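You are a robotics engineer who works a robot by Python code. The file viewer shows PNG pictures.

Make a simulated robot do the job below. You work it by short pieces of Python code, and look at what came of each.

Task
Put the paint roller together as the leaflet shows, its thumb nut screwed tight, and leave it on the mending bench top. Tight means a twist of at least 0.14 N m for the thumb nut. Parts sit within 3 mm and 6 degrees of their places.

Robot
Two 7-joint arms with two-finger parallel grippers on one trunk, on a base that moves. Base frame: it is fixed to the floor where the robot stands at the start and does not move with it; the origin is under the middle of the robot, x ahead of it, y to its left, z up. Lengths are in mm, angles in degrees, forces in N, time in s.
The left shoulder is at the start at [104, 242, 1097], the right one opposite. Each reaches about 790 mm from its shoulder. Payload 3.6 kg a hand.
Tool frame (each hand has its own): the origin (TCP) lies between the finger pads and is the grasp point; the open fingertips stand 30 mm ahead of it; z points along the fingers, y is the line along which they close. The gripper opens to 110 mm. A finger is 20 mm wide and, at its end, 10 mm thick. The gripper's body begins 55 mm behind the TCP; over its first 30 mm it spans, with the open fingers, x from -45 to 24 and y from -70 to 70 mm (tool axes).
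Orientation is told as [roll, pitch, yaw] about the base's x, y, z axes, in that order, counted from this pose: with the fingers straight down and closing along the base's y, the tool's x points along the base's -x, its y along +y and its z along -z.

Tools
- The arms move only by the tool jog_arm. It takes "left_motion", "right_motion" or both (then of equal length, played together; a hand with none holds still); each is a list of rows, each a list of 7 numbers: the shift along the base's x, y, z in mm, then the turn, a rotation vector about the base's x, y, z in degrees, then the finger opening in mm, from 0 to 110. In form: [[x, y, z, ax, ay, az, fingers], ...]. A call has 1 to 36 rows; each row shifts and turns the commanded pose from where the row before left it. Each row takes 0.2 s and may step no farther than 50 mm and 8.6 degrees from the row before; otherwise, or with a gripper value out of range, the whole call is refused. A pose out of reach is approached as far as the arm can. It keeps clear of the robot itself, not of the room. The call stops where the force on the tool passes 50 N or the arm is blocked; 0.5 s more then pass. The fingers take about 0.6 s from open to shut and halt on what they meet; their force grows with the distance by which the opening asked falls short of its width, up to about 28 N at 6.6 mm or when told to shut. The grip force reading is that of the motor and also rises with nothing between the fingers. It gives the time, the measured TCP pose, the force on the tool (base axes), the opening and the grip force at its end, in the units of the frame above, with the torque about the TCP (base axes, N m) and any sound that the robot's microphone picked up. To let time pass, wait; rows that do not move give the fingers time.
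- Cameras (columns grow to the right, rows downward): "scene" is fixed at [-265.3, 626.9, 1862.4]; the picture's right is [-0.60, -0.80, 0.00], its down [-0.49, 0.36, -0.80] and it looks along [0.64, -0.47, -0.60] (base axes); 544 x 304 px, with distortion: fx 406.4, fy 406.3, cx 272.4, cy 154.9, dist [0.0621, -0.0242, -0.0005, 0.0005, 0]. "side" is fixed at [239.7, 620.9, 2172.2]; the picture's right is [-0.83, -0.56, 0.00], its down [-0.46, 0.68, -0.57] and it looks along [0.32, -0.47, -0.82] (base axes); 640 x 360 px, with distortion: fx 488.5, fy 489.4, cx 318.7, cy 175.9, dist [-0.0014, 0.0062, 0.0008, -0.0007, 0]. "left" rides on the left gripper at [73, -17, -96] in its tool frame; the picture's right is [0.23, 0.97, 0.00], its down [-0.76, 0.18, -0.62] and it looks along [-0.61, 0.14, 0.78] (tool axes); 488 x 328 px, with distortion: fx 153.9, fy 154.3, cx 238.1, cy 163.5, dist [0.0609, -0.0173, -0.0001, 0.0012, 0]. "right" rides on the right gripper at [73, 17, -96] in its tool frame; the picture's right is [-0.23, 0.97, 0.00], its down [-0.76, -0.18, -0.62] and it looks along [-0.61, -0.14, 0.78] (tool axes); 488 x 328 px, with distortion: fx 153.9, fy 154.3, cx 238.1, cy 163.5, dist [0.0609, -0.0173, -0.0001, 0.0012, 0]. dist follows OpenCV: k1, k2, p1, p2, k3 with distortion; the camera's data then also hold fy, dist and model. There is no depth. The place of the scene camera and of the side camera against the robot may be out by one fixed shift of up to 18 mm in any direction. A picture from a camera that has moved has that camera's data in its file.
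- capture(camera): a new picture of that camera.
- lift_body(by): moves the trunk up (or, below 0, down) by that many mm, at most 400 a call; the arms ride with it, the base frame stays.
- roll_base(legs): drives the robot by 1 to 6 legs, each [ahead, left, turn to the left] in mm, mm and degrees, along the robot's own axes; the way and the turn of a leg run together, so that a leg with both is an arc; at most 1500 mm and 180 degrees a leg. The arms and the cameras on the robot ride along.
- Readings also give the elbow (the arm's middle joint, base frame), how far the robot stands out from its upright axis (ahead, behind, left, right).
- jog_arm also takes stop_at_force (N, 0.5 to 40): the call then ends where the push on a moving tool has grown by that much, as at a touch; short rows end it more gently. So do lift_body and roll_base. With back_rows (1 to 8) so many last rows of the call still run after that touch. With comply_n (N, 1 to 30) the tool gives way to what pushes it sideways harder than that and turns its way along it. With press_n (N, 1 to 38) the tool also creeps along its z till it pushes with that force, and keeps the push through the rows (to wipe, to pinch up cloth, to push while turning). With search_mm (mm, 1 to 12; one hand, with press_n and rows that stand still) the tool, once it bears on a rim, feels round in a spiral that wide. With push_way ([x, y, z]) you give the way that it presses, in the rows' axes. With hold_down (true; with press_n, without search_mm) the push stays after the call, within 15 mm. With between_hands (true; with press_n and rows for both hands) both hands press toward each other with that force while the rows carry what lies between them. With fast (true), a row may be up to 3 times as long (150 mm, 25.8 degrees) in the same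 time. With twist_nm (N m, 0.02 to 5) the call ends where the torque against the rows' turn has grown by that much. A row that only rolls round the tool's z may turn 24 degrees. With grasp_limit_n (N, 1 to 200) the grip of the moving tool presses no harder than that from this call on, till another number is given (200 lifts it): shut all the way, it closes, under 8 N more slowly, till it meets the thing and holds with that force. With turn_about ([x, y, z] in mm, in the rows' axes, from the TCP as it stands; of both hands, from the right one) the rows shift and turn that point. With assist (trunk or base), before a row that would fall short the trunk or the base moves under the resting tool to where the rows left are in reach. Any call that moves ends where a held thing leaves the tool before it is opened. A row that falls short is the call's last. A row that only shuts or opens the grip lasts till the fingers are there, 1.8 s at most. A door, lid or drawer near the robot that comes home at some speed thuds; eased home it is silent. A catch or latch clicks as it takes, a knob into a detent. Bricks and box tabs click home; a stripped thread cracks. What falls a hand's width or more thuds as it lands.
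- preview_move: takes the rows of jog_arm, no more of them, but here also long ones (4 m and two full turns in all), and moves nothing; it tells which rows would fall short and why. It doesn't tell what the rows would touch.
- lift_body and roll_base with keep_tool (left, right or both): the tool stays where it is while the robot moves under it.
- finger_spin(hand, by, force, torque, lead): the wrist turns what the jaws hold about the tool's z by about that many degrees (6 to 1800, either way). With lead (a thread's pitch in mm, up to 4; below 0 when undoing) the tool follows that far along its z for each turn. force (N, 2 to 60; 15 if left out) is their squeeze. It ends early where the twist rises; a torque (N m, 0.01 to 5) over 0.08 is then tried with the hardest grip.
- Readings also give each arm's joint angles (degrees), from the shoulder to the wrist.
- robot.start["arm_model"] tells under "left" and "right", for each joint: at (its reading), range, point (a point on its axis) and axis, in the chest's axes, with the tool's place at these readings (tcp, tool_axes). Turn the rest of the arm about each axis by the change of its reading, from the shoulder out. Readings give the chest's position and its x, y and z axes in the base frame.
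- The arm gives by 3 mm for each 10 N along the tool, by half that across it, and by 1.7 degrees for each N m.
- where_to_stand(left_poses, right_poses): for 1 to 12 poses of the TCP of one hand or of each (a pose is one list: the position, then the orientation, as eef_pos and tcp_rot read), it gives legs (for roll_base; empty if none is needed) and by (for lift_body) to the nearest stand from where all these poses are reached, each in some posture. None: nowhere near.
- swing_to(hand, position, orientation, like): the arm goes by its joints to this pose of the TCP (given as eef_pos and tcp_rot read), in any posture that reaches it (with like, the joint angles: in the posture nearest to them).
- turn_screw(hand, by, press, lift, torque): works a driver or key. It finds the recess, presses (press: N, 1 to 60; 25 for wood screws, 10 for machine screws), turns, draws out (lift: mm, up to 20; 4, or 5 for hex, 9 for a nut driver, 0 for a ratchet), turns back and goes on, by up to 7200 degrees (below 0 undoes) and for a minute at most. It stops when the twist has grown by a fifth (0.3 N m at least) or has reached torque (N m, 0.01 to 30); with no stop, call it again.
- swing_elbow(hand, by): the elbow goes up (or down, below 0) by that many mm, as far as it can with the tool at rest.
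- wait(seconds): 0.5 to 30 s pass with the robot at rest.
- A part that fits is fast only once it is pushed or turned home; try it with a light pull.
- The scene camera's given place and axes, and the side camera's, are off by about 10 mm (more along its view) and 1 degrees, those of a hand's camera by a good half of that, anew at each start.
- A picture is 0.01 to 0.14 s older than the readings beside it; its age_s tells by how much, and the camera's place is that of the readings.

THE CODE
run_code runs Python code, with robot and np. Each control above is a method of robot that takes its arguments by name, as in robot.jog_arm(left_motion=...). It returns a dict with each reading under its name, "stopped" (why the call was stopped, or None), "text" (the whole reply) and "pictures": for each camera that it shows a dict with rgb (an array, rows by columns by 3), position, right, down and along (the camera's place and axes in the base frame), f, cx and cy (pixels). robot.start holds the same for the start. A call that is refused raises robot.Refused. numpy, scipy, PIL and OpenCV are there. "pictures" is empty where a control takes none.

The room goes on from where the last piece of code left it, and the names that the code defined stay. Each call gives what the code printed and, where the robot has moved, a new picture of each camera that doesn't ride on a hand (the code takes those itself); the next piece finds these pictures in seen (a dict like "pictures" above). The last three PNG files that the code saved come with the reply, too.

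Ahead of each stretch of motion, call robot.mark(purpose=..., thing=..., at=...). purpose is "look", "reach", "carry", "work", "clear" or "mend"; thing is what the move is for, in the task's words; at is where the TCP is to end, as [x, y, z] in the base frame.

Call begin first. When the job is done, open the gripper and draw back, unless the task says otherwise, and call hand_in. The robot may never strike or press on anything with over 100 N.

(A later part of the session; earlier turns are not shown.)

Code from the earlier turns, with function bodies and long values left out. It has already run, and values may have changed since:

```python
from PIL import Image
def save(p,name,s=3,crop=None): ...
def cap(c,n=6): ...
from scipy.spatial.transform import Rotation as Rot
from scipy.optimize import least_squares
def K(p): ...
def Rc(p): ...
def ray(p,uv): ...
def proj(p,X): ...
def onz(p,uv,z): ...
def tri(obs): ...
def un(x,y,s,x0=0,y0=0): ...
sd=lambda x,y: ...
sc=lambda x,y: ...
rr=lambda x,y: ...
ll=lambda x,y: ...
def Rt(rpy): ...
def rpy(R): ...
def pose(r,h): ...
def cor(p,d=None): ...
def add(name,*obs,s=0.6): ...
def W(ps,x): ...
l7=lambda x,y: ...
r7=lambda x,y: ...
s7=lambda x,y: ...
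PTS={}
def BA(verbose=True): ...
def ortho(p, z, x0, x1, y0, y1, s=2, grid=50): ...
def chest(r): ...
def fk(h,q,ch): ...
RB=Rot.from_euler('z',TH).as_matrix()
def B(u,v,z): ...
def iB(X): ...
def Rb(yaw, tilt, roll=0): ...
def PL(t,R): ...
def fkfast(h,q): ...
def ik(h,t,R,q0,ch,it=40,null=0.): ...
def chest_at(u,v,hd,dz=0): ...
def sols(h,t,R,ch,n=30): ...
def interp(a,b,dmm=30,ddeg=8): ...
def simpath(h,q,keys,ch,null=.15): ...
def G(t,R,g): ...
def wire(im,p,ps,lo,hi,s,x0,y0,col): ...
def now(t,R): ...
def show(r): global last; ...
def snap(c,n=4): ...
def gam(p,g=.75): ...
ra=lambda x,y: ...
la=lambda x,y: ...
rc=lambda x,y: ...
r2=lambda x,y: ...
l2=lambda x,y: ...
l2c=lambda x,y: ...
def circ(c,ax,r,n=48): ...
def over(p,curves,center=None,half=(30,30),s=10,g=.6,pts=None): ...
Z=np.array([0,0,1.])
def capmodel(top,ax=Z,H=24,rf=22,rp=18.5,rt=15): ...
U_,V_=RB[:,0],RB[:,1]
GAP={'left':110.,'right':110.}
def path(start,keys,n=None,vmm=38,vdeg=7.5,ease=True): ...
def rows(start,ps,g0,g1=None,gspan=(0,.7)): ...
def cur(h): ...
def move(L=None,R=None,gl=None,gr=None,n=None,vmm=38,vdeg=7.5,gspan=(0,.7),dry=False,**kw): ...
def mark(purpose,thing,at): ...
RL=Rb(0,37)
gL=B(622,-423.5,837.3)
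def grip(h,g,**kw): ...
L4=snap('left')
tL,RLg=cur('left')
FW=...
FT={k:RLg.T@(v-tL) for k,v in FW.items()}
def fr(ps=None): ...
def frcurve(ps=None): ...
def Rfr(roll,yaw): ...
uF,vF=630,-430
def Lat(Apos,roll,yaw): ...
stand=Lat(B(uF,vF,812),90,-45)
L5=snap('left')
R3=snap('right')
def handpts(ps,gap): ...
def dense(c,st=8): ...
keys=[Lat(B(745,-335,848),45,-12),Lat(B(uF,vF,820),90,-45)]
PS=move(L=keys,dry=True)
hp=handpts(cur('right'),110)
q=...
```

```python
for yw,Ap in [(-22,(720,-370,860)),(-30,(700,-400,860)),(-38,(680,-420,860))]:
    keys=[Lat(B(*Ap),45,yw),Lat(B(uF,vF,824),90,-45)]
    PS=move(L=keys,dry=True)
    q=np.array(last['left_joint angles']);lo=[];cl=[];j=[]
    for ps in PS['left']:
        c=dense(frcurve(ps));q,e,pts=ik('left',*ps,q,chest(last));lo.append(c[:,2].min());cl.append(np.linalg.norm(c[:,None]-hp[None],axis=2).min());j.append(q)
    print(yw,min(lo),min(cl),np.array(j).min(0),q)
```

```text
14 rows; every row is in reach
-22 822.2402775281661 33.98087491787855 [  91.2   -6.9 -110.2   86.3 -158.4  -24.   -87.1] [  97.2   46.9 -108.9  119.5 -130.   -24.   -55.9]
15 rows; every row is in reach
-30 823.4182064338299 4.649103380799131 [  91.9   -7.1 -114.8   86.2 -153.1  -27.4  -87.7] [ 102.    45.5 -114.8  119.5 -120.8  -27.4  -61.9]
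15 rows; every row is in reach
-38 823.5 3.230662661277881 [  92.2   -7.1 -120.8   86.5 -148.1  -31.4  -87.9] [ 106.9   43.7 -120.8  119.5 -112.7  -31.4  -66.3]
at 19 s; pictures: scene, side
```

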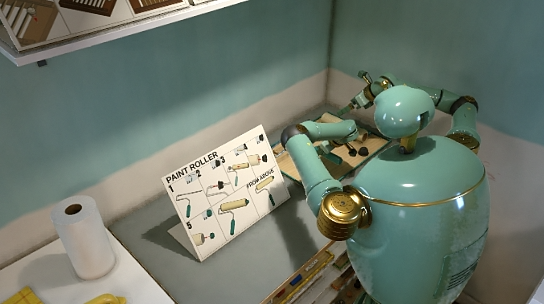

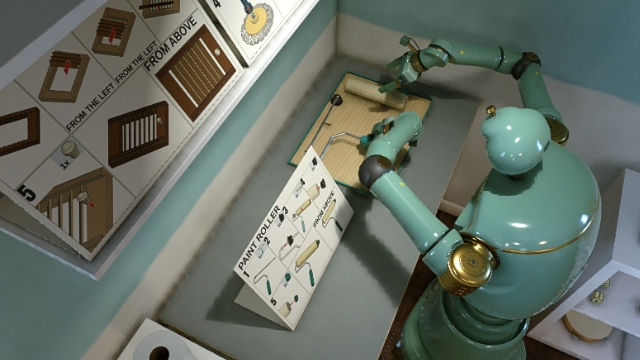

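```python
keys=[Lat(B(735,-338,858),45,-22),Lat(B(uF,vF,822),90,-45)]
PS=move(L=keys,dry=True)
cl=min(np.linalg.norm(dense(frcurve(ps))[:,None]-hp[None],axis=2).min() for ps in PS['left']);lo=min(frcurve(ps)[:,2].min() for ps in PS['left']);print(cl,lo)
txt=robot.preview_move(left_motion=rows(cur('left'),PS['left'],0))['text']
if cl>45 and lo>815 and txt.startswith('every'):
    mark('carry','paint roller frame',stand[0])
    move(L=keys)
    L6=snap('left');R4=snap('right');SC2=snap('scene');SD2=snap('side')
    Image.fromarray(over(L6,[frcurve()],(230,140),(100,50),8)).save('a.png')
    Image.fromarray(over(R4,[frcurve()],(244,164),(244,164),3)).save('b.png')
    c=fr()['A']+Z*140
    Image.fromarray(np.hstack([over(SC2,[frcurve()],c,(45,55),9),over(SD2,[frcurve()],c,(45,55),9)])).save('c.png')
```

```text
14 rows; every row is in reach
52.49934620556205 820.2402775281661
t 22.6 stopped: None
  left uvz [ 511.1 -284.4  959.1] rot [-89.5, -0.1, 0.1] F [0.6, -0.3, -3.1] T [0.03, -0.04, 0.04] gap 31.7 28.5 
     q [100.9, 45.7, -114.6, 118.6, -124.0, -27.6, -59.2] elb [ 502.  167. 1077.]
  right uvz [ 635.3 -614.7 1000. ] rot [-0.2, 45.2, -163.8] F [0.9, 0.3, 0.4] T [0.04, -0.02, -0.02] gap 110.1 0.1 
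     q [95.5, 62.4, -73.4, 104.9, -128.2, 68.6, 7.0] elb [ 241. -751. 1083.]
  * left joints allow a turn about the tool's z of [140.0, -240.0]
  miss left [-0.1  1.4 -1. ] deg 0.7
crop origin 130 90 scale 8
crop origin 0 0 scale 3
crop origin 277 76 scale 9
crop origin 326 67 scale 9
at 23 s; pictures: scene, side, a.png, b.png, c.png
```

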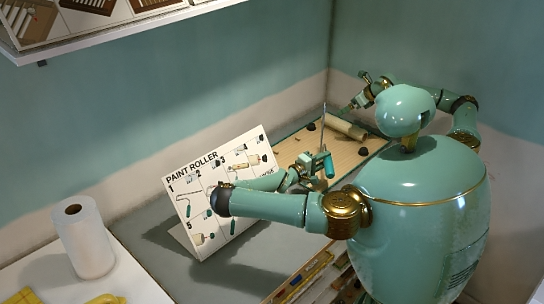

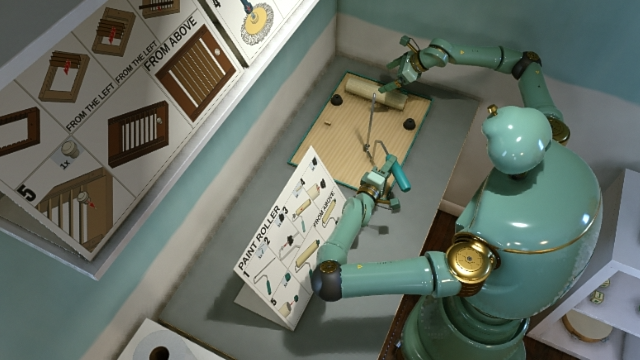

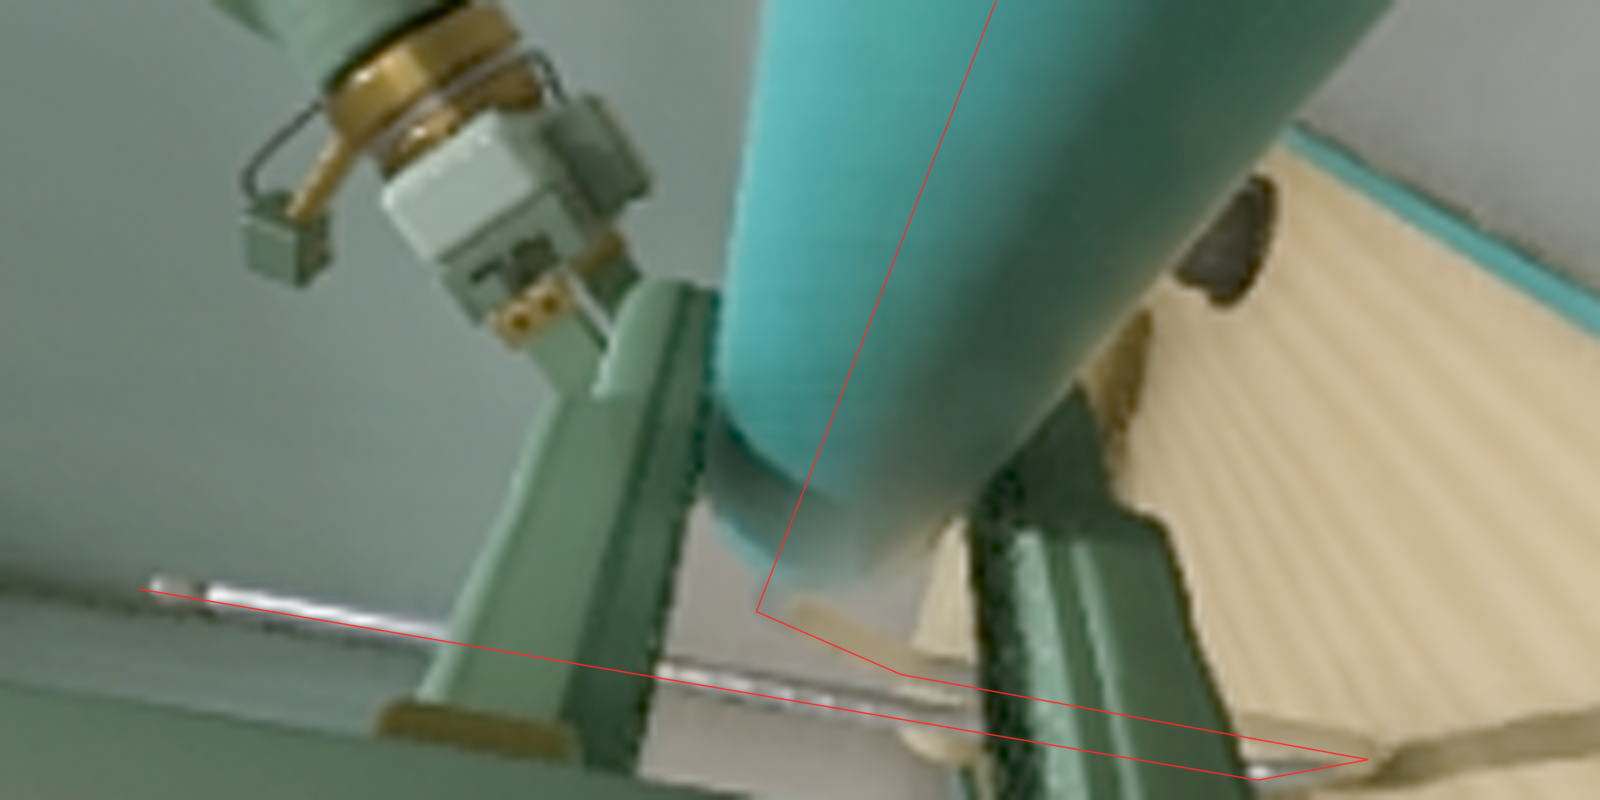

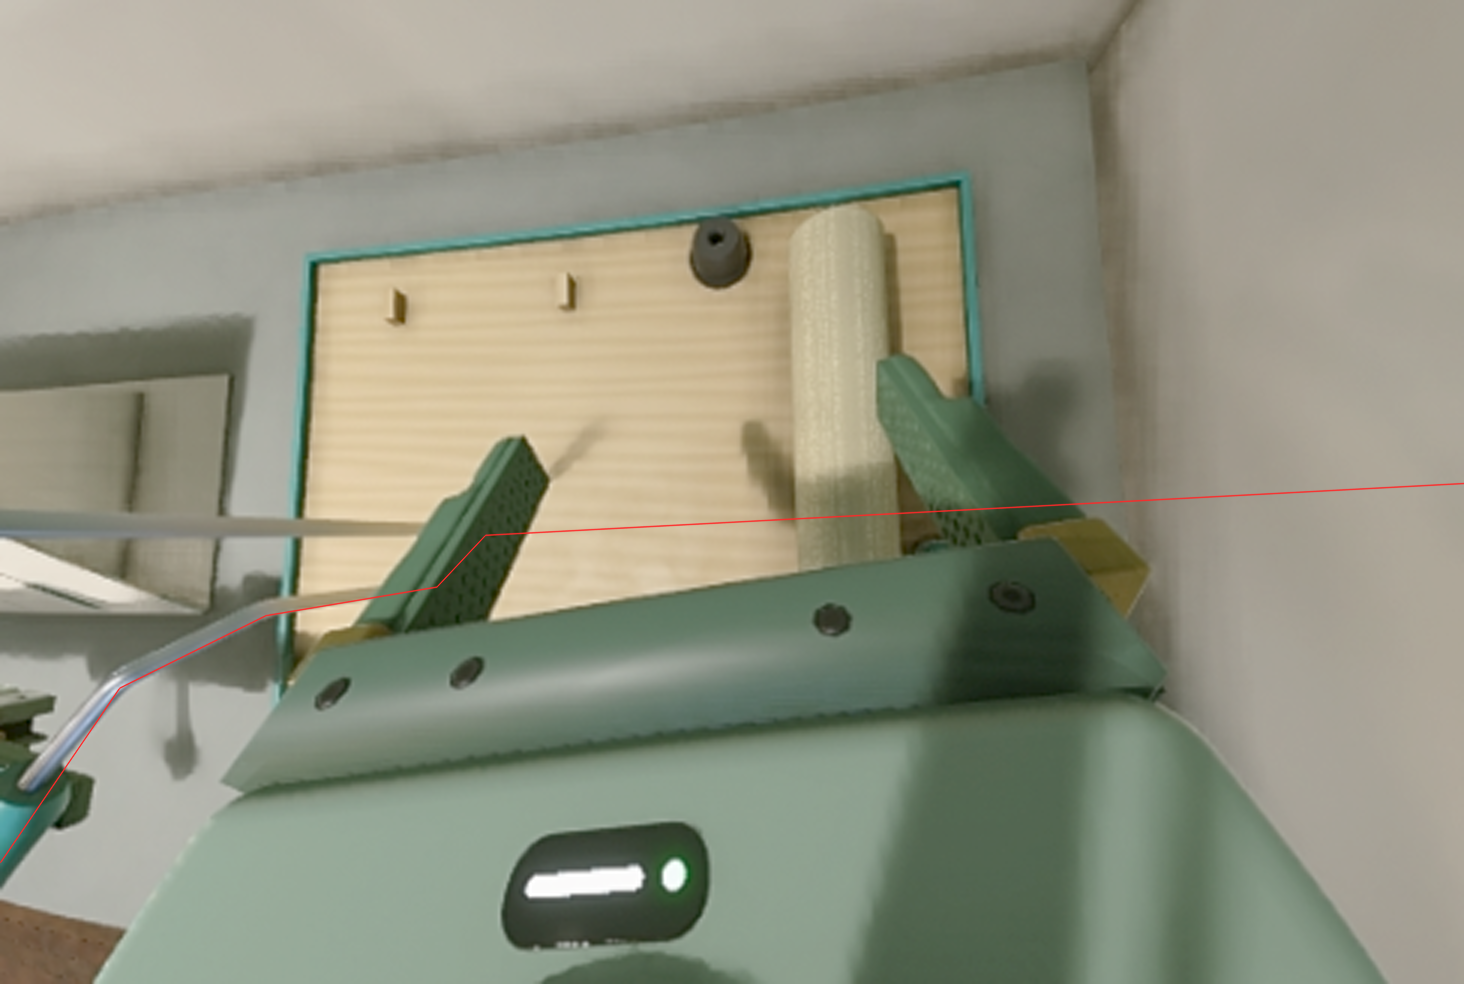

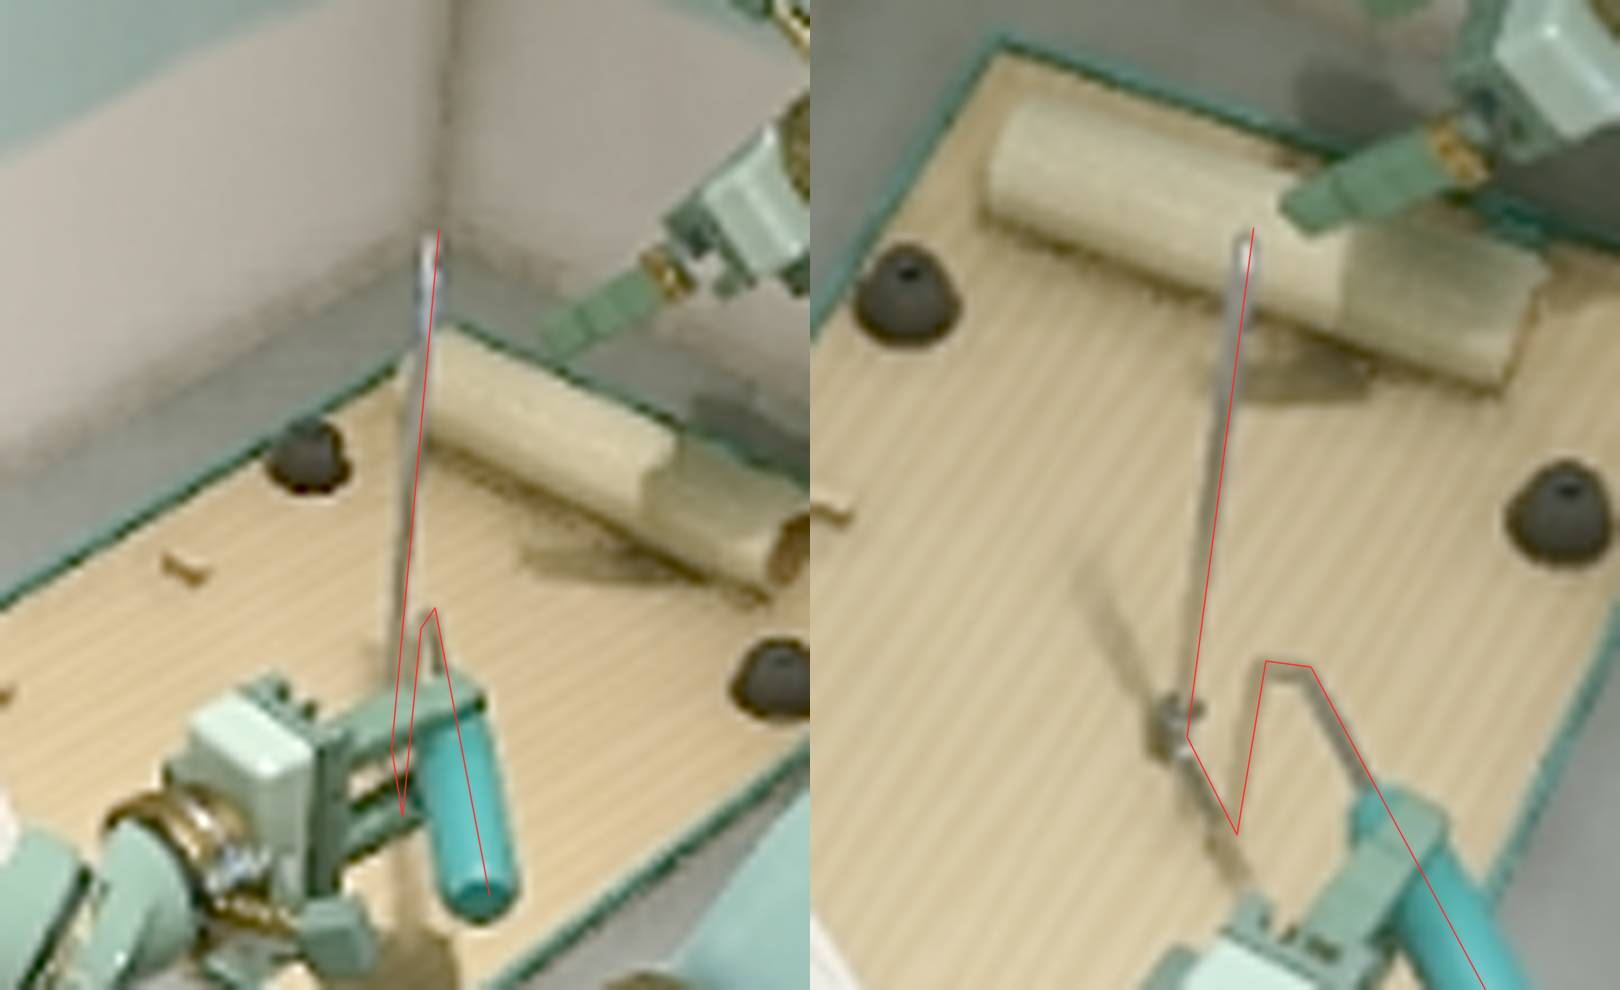

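```python
f=fr();print({k:iB(v) for k,v in f.items()})
mark('carry','paint roller frame',stand[0])
r=robot.jog_arm(left_motion=[[0,0,-4,0,0,0,0]]+[[0,0,-2,0,0,0,0]]*7,stop_at_force=2);show(r)
f=fr();print({k:iB(v) for k,v in f.items()})
```

```text
{'A': array([ 629. , -427.8,  819.4]), 'tip': array([ 629.3, -430.6, 1093.3]), 'collar': array([ 629. , -428. ,  839.4]), 'Bc': array([ 594. , -392.4,  819.3]), 'b2': array([ 592.7, -392.1,  925.3]), 'b1': array([ 570.3, -369.7,  959. ]), 'hend': array([ 436.6, -234.7,  960.1])}
t 24.3 stopped: stopped in row 6 (left hand): the force on the tool changed by as much as was asked; the commanded pose now lies on the row's line, as far along as the tool got
  left uvz [ 512.7 -283.9  949.5] rot [-90.3, -0.4, 0.1] F [-0.8, 0.4, -0.1] T [-0.16, -0.29, 0.0] gap 31.7 28.2 
     q [98.7, 45.3, -114.2, 117.5, -124.1, -28.9, -60.2] elb [ 501.  166. 1067.]
  right uvz [ 635.1 -614.5 1000. ] rot [-0.2, 45.2, -163.8] F [-0.7, 0.0, 0.0] T [0.02, 0.0, -0.02] gap 110.1 0.0 
     q [95.5, 62.3, -73.4, 104.9, -128.2, 68.6, 7.0] elb [ 241. -751. 1083.]
  * left joints allow a turn about the tool's z of [140.0, -240.0]
  * stopped in row 6 (left hand) the force on the tool changed by as much as was asked; the commanded pose now lies on the row's line, as far along as the tool got
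{'A': array([ 631. , -429.3,  812.2]), 'tip': array([ 630.4, -428.2, 1086.2]), 'collar': array([ 631. , -429.2,  832.2]), 'Bc': array([ 596.1, -394. ,  811.5]), 'b2': array([ 594.4, -392.1,  917.5]), 'b1': array([ 571.8, -369.2,  950.9]), 'hend': array([ 438.2, -234.2,  949.5])}
at 24 s; pictures: scene, side
```

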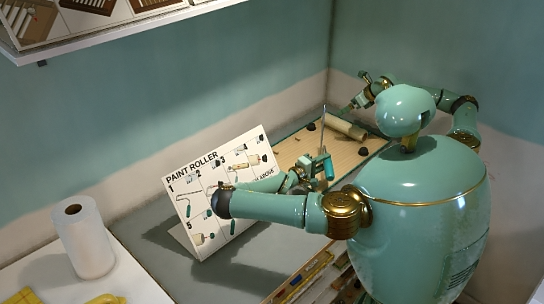

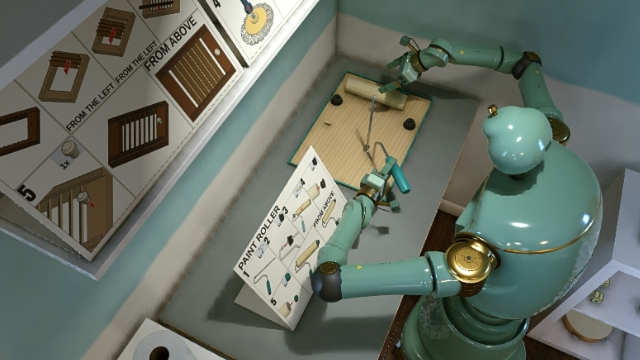

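```python
Rc1=Rb(-14,55,180);axp=B(822.8,-597.7,823);g1=axp-Rc1[:,2]*19
pre=g1-Rc1[:,2]*35+Z*12
keys=[(pre,Rc1)]
PS=move(R=keys+[(g1,Rc1)],gr=52,dry=True)
print(min(np.linalg.norm(dense(frcurve())[:,None]-handpts(ps,80)[None],axis=2).min() for ps in PS['right']))
txt=robot.preview_move(right_motion=rows(cur('right'),PS['right'],110,52))['text']
if txt.startswith('every'):
    mark('reach','first end cap',g1)
    move(R=keys,gr=52,vmm=32)
    R5=snap('right')
    sl=[circ(B(u,-674,831),U_,28.5) for u in (580,695,810)]
    Image.fromarray(over(R5,capmodel(PTS['capF'],rp=19)+sl,(260,130),(110,75),7)).save('a.png')
```

```text
8 rows; every row is in reach
94.22917949954284
t 26.9 stopped: None
  left uvz [ 511.6 -285.4  949.6] rot [-90.2, -0.4, 0.2] F [-0.2, 0.1, -1.6] T [-0.15, -0.25, 0.01] gap 31.7 27.8 
     q [98.7, 45.3, -114.1, 117.7, -124.0, -28.4, -60.6] elb [ 501.  167. 1065.]
  right uvz [ 780.  -587.   866.2] rot [-0.1, 55.1, 174.2] F [-0.5, -0.8, 0.2] T [0.0, 0.02, -0.02] gap 51.8 0.0 
     q [87.9, 32.8, -86.7, 71.7, -164.1, 53.4, 51.6] elb [ 361. -653. 1027.]
  * right joints allow a turn about the tool's z of [120.0, -270.0]
  miss right [0.2 0.  0.2] deg 0.1
crop origin 150 55 scale 7
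at 27 s; pictures: scene, side, a.png
```

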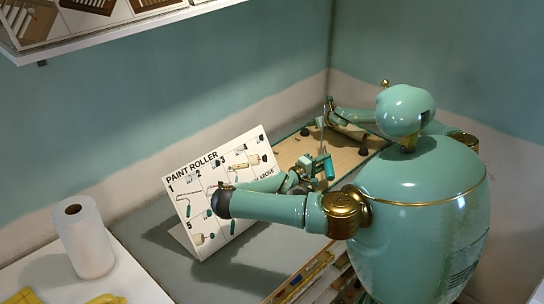

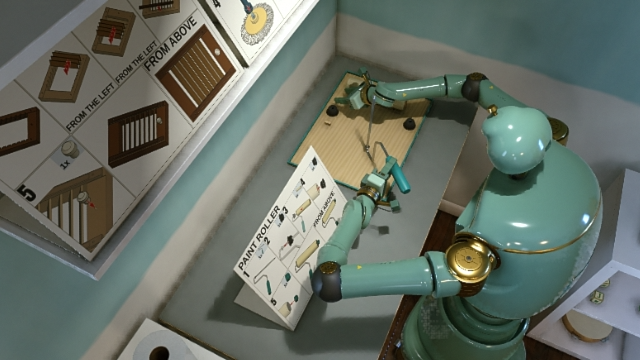

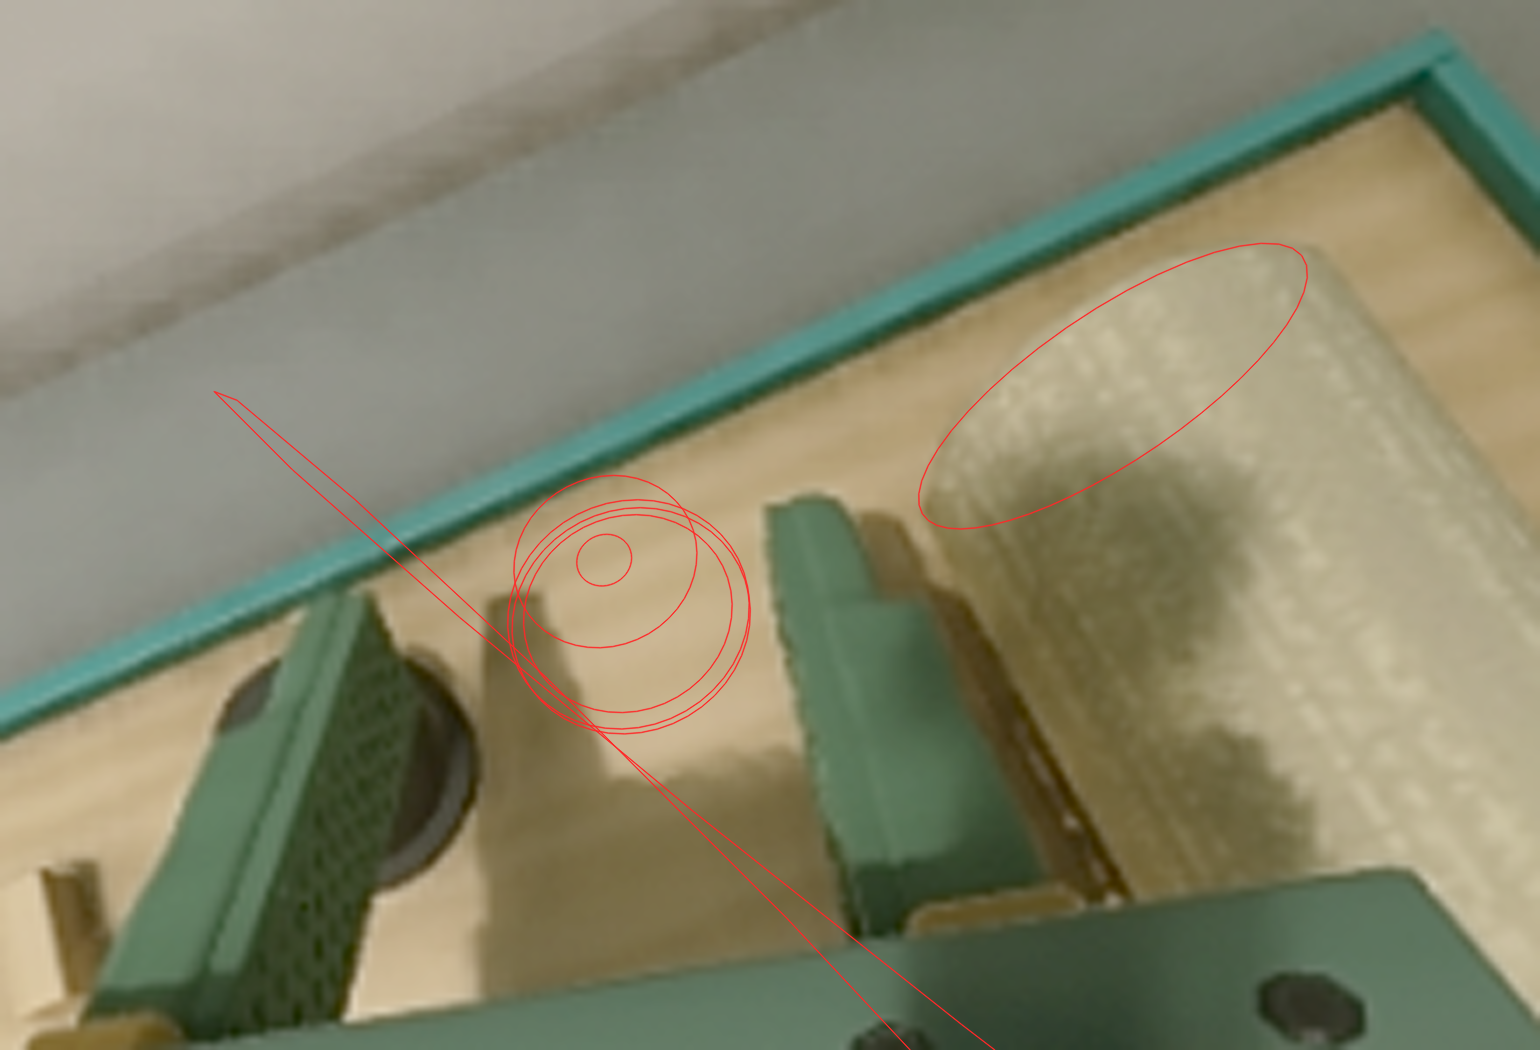

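```python
print(last['text'])
SC3=snap('scene');SD3=snap('side');R5=snap('right');L7=snap('left')
q=cor(R5)
E=np.array([onz(q,un(x,y,7,150,55),807) for x,y in [(440,665),(470,715),(479,770),(463,830),(425,872),(385,890)]])
s=least_squares(lambda c:np.linalg.norm(E[:,:2]-c,axis=1)-22,E[:,:2].mean(0)+[0,20]);print(s.fun,iB(np.r_[s.x,828]))
c1=np.r_[s.x,828]
Image.fromarray(over(R5,capmodel(c1,rp=19),c1,(50,45),9)).save('a.png')
cur_=capmodel(c1,rp=19)+capmodel(PTS['capN'],rp=19)
Image.fromarray(np.vstack([np.hstack([over(SC2,cur_,B(700,-560,820),(50,40),8),over(SD2,cur_,B(700,-560,820),(50,40),8)]),np.hstack([over(SC3,cur_,B(700,-560,820),(50,40),8),over(SD3,cur_,B(700,-560,820),(50,40),8)])])).save('b.png')
```

```text
time: 26.9
left_eef_pos: [547.4, -208.6, 949.6]
left_tcp_rot: [-90.2, -0.4, 0.2]
left_contact_force: [-0.2, 0.1, -1.6]
left_torque: [-0.15, -0.25, 0.01]
left_finger_gap: 31.7
left_gripper_force: 27.8
left_joint angles: [98.7, 45.3, -114.1, 117.7, -124.0, -28.4, -60.6]
left_elbow: [471.7, 237.1, 1065.4]
right_eef_pos: [856.6, -468.2, 866.2]
right_tcp_rot: [-0.1, 55.1, 174.2]
right_contact_force: [-0.5, -0.8, 0.2]
right_torque: [0.0, 0.02, -0.02]
right_finger_gap: 51.8
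right_gripper_force: 0.0
right_joint angles: [87.9, 32.8, -86.7, 71.7, -164.1, 53.4, 51.6]
right_elbow: [451.7, -594.1, 1027.0]
right joints allow a turn about the tool's z of: [120.0, -270.0]
trunk travel left (down, up): [-216.0, 547.0]
robot x, y, heading: [108.6, -187.4, -3.4]
stands out: [797.0, 320.0, 516.0, 454.0]
chest position: [189.0, -193.0, 1102.8]
chest axes: [[0.9706, -0.0596, -0.2331], [0.0613, 0.9981, 0.0], [0.2327, -0.0143, 0.9724]]
[ 1.3 -0.6 -0.7  0.1  0.5  0.4] [ 815.4 -543.2  828. ]
crop origin 144 115 scale 9
crop origin 276 99 scale 8
crop origin 313 76 scale 8
crop origin 276 99 scale 8
crop origin 313 76 scale 8
at 27 s; pictures: a.png, b.png
```

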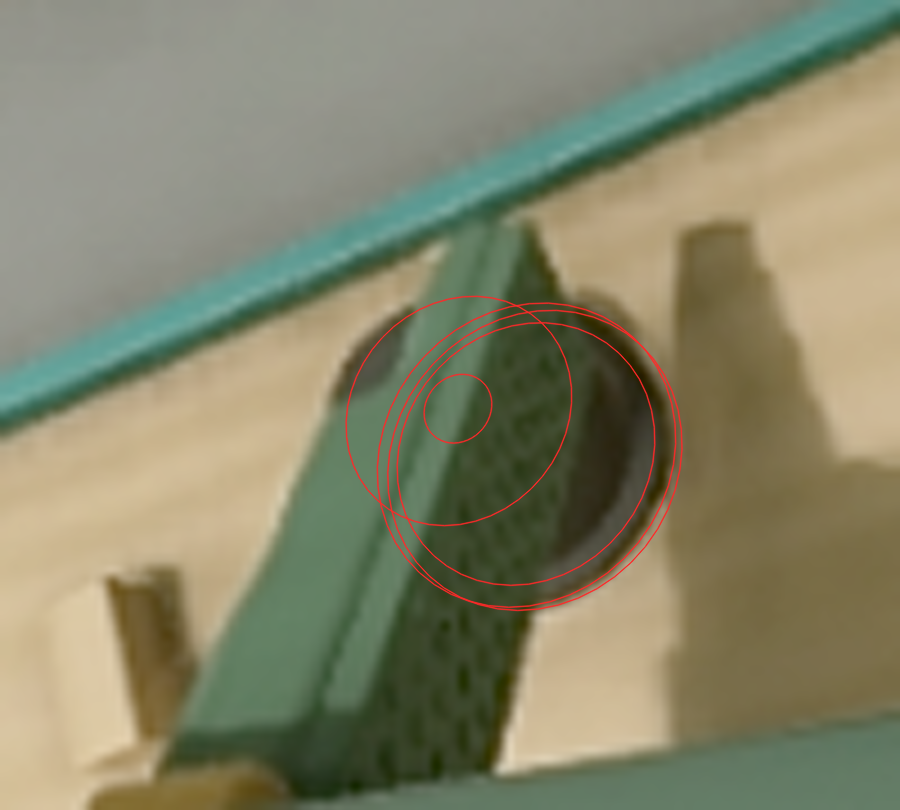

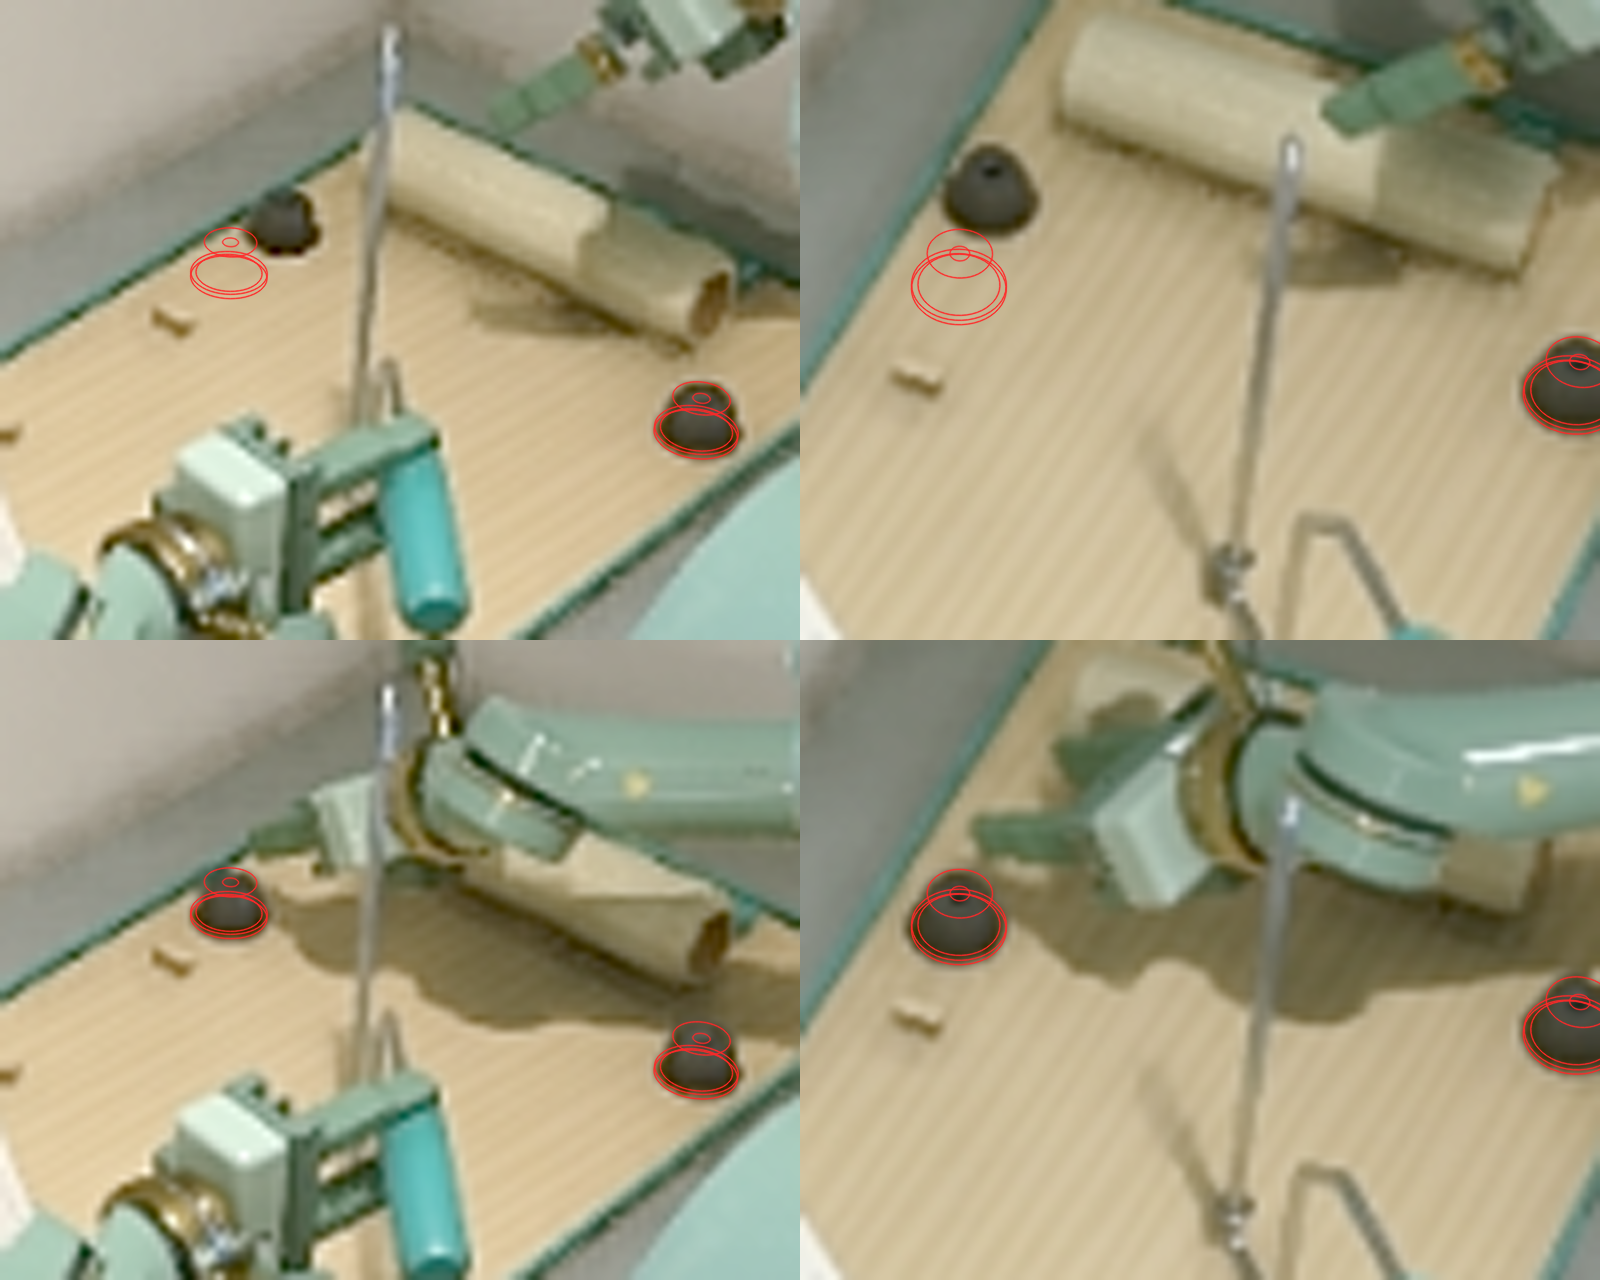

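```python
Rc1=Rb(4,55,180);axp=B(815.4,-542.5,823);g1=axp-Rc1[:,2]*19
pre=g1-Rc1[:,2]*24+Z*12
PS=move(R=[(pre,Rc1),(g1,Rc1)],dry=True)
mark('reach','first end cap',g1)
move(R=[(pre,Rc1)],gr=54,vmm=25,vdeg=6)
R6=snap('right')
Image.fromarray(over(R6,capmodel(np.r_[axp[:2],828],rp=19),(240,145),(60,50),12)).save('a.png')
```

```text
5 rows; every row is in reach
t 28.5 stopped: None
  left uvz [ 513.4 -285.2  949.2] rot [-90.1, -0.1, 0.1] F [-0.5, 0.0, -1.0] T [-0.22, -0.33, -0.04] gap 31.7 28.5 
     q [99.1, 45.3, -114.3, 117.6, -124.0, -28.5, -59.9] elb [ 504.  165. 1068.]
  right uvz [ 778.6 -544.6  858.8] rot [0.3, 54.9, -167.3] F [0.4, 0.0, 0.4] T [0.03, 0.02, 0.0] gap 53.8 0.0 
     q [87.7, 33.8, -87.5, 72.0, -147.0, 38.0, 35.8] elb [ 361. -658. 1024.]
  * right joints allow a turn about the tool's z of [170.0, -280.0]
  miss right [-1.6  0.4 -0.9] deg 0.3
crop origin 180 95 scale 12
at 29 s; pictures: scene, side, a.png
```

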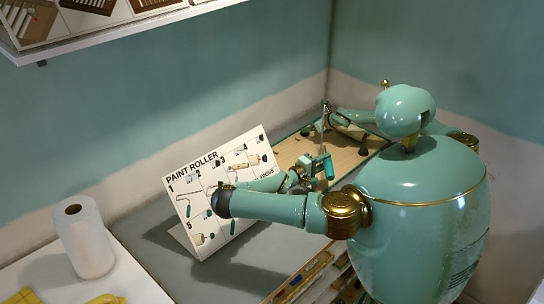

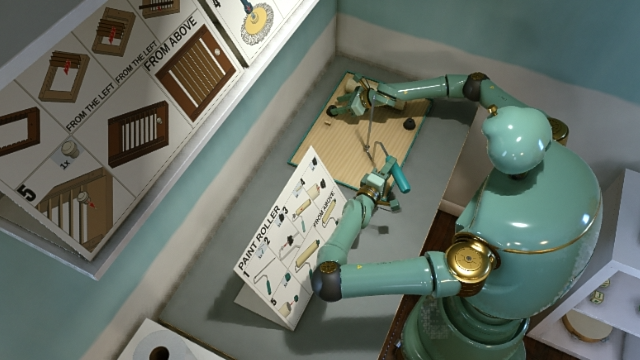

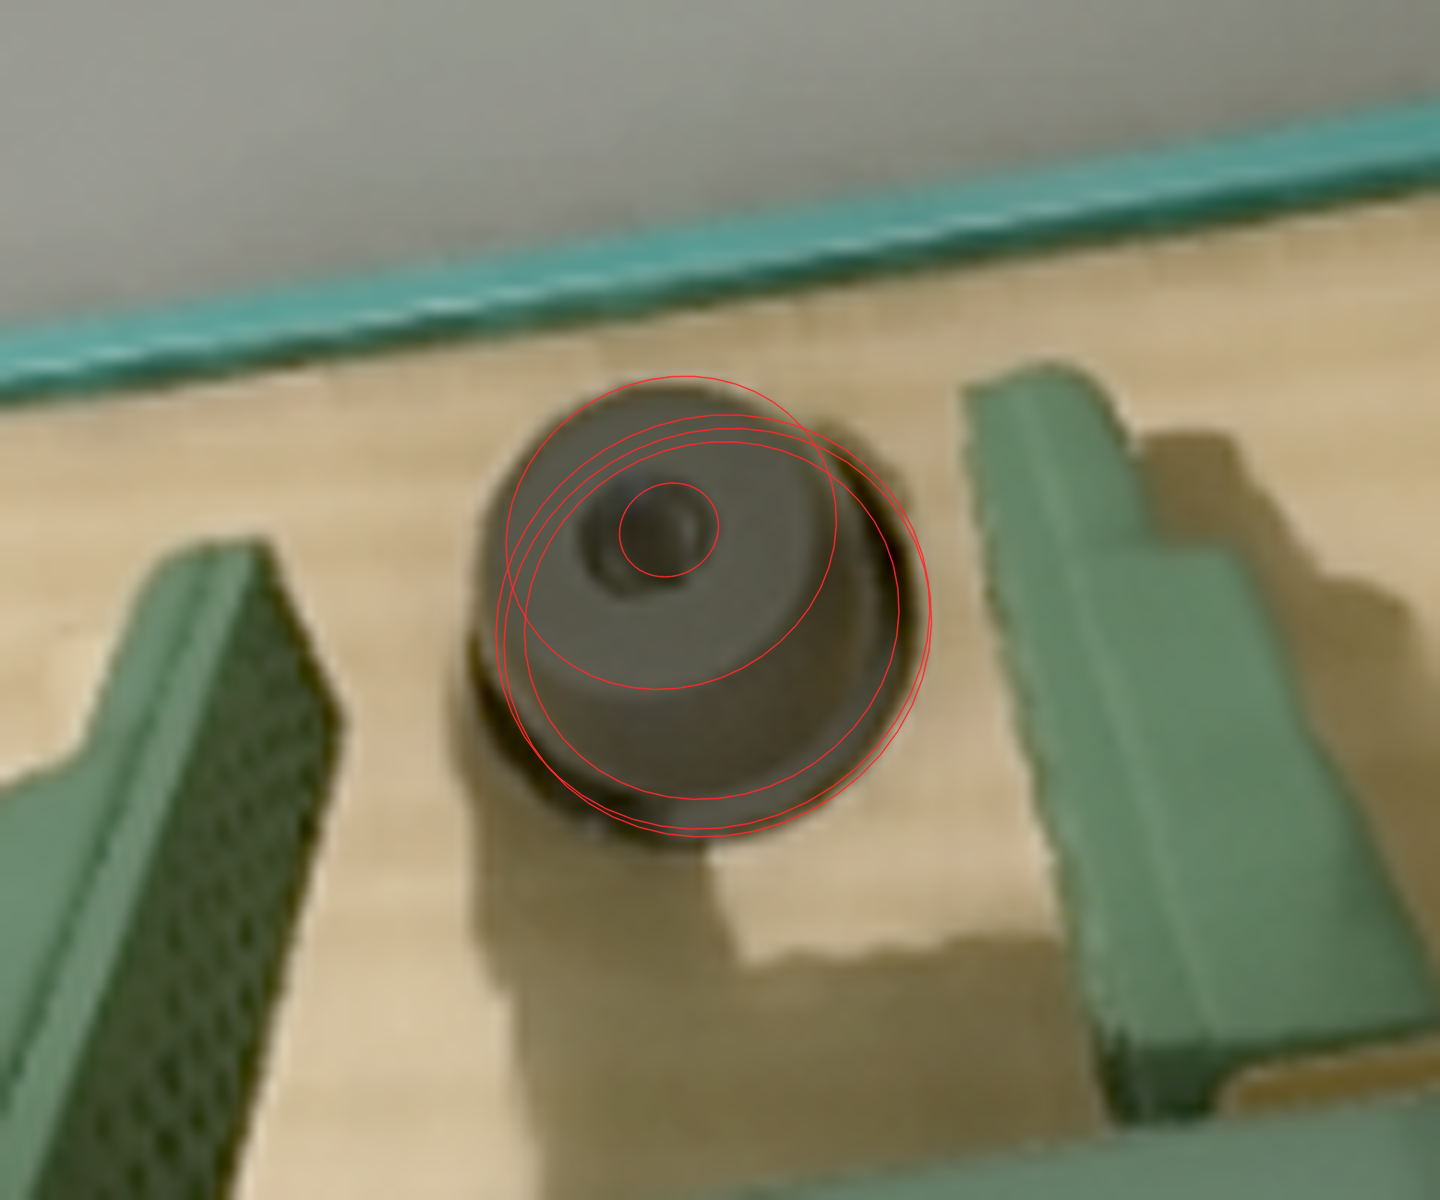

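```python
c1=onz(cor(R6),un(645,537,12,180,95),829.5);print(iB(c1))
axp=np.r_[c1[:2],824.0];g1=axp-Rc1[:,2]*19
mark('reach','first end cap',g1)
move(R=[(g1,Rc1)],gr=50,n=3)
R7=snap('right')
if last['stopped'] is None and np.linalg.norm(last['right_contact_force'])<4: grip('right',0)
R8=snap('right')
Image.fromarray(np.hstack([over(p,capmodel(c1,rp=19),(240,145),(45,45),9) for p in (R7,R8)])).save('a.png')
```

```text
[ 814.3 -540.6  829.5]
t 29.8 stopped: None
  left uvz [ 511.2 -284.5  950.5] rot [-90.2, -0.1, 0.2] F [0.2, 0.2, -1.0] T [-0.24, -0.3, -0.02] gap 31.7 27.2 
     q [98.6, 45.4, -114.1, 117.7, -124.0, -28.5, -60.5] elb [ 505.  168. 1064.]
  right uvz [ 800.7 -541.8  836.2] rot [0.3, 54.9, -167.4] F [-0.2, 0.0, -0.7] T [0.0, 0.0, 0.0] gap 50.1 0.0 
     q [86.7, 28.1, -89.2, 61.6, -142.7, 32.1, 34.2] elb [ 377. -630. 1017.]
  * right joints allow a turn about the tool's z of [180.0, -280.0]
  miss right [ 2.  -0.1  1.3] deg 0.2
t 30.3 stopped: None
  left uvz [ 511.2 -284.5  950.6] rot [-90.2, -0.1, 0.2] F [0.1, -1.4, 0.1] T [-0.25, -0.32, -0.06] gap 31.7 27.5 
     q [98.7, 45.4, -114.1, 117.7, -124.0, -28.4, -60.4] elb [ 505.  168. 1064.]
  right uvz [ 799.2 -540.3  835.5] rot [-0.1, 55.2, -167.7] F [0.3, -0.4, 1.9] T [-0.04, -0.03, 0.0] gap 35.2 28.3 
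     q [86.5, 28.3, -88.9, 61.9, -142.9, 31.9, 34.5] elb [ 375. -636. 1017.]
  * right joints allow a turn about the tool's z of [180.0, -280.0]
crop origin 195 100 scale 9
crop origin 195 100 scale 9
at 30 s; pictures: scene, side, a.png
```

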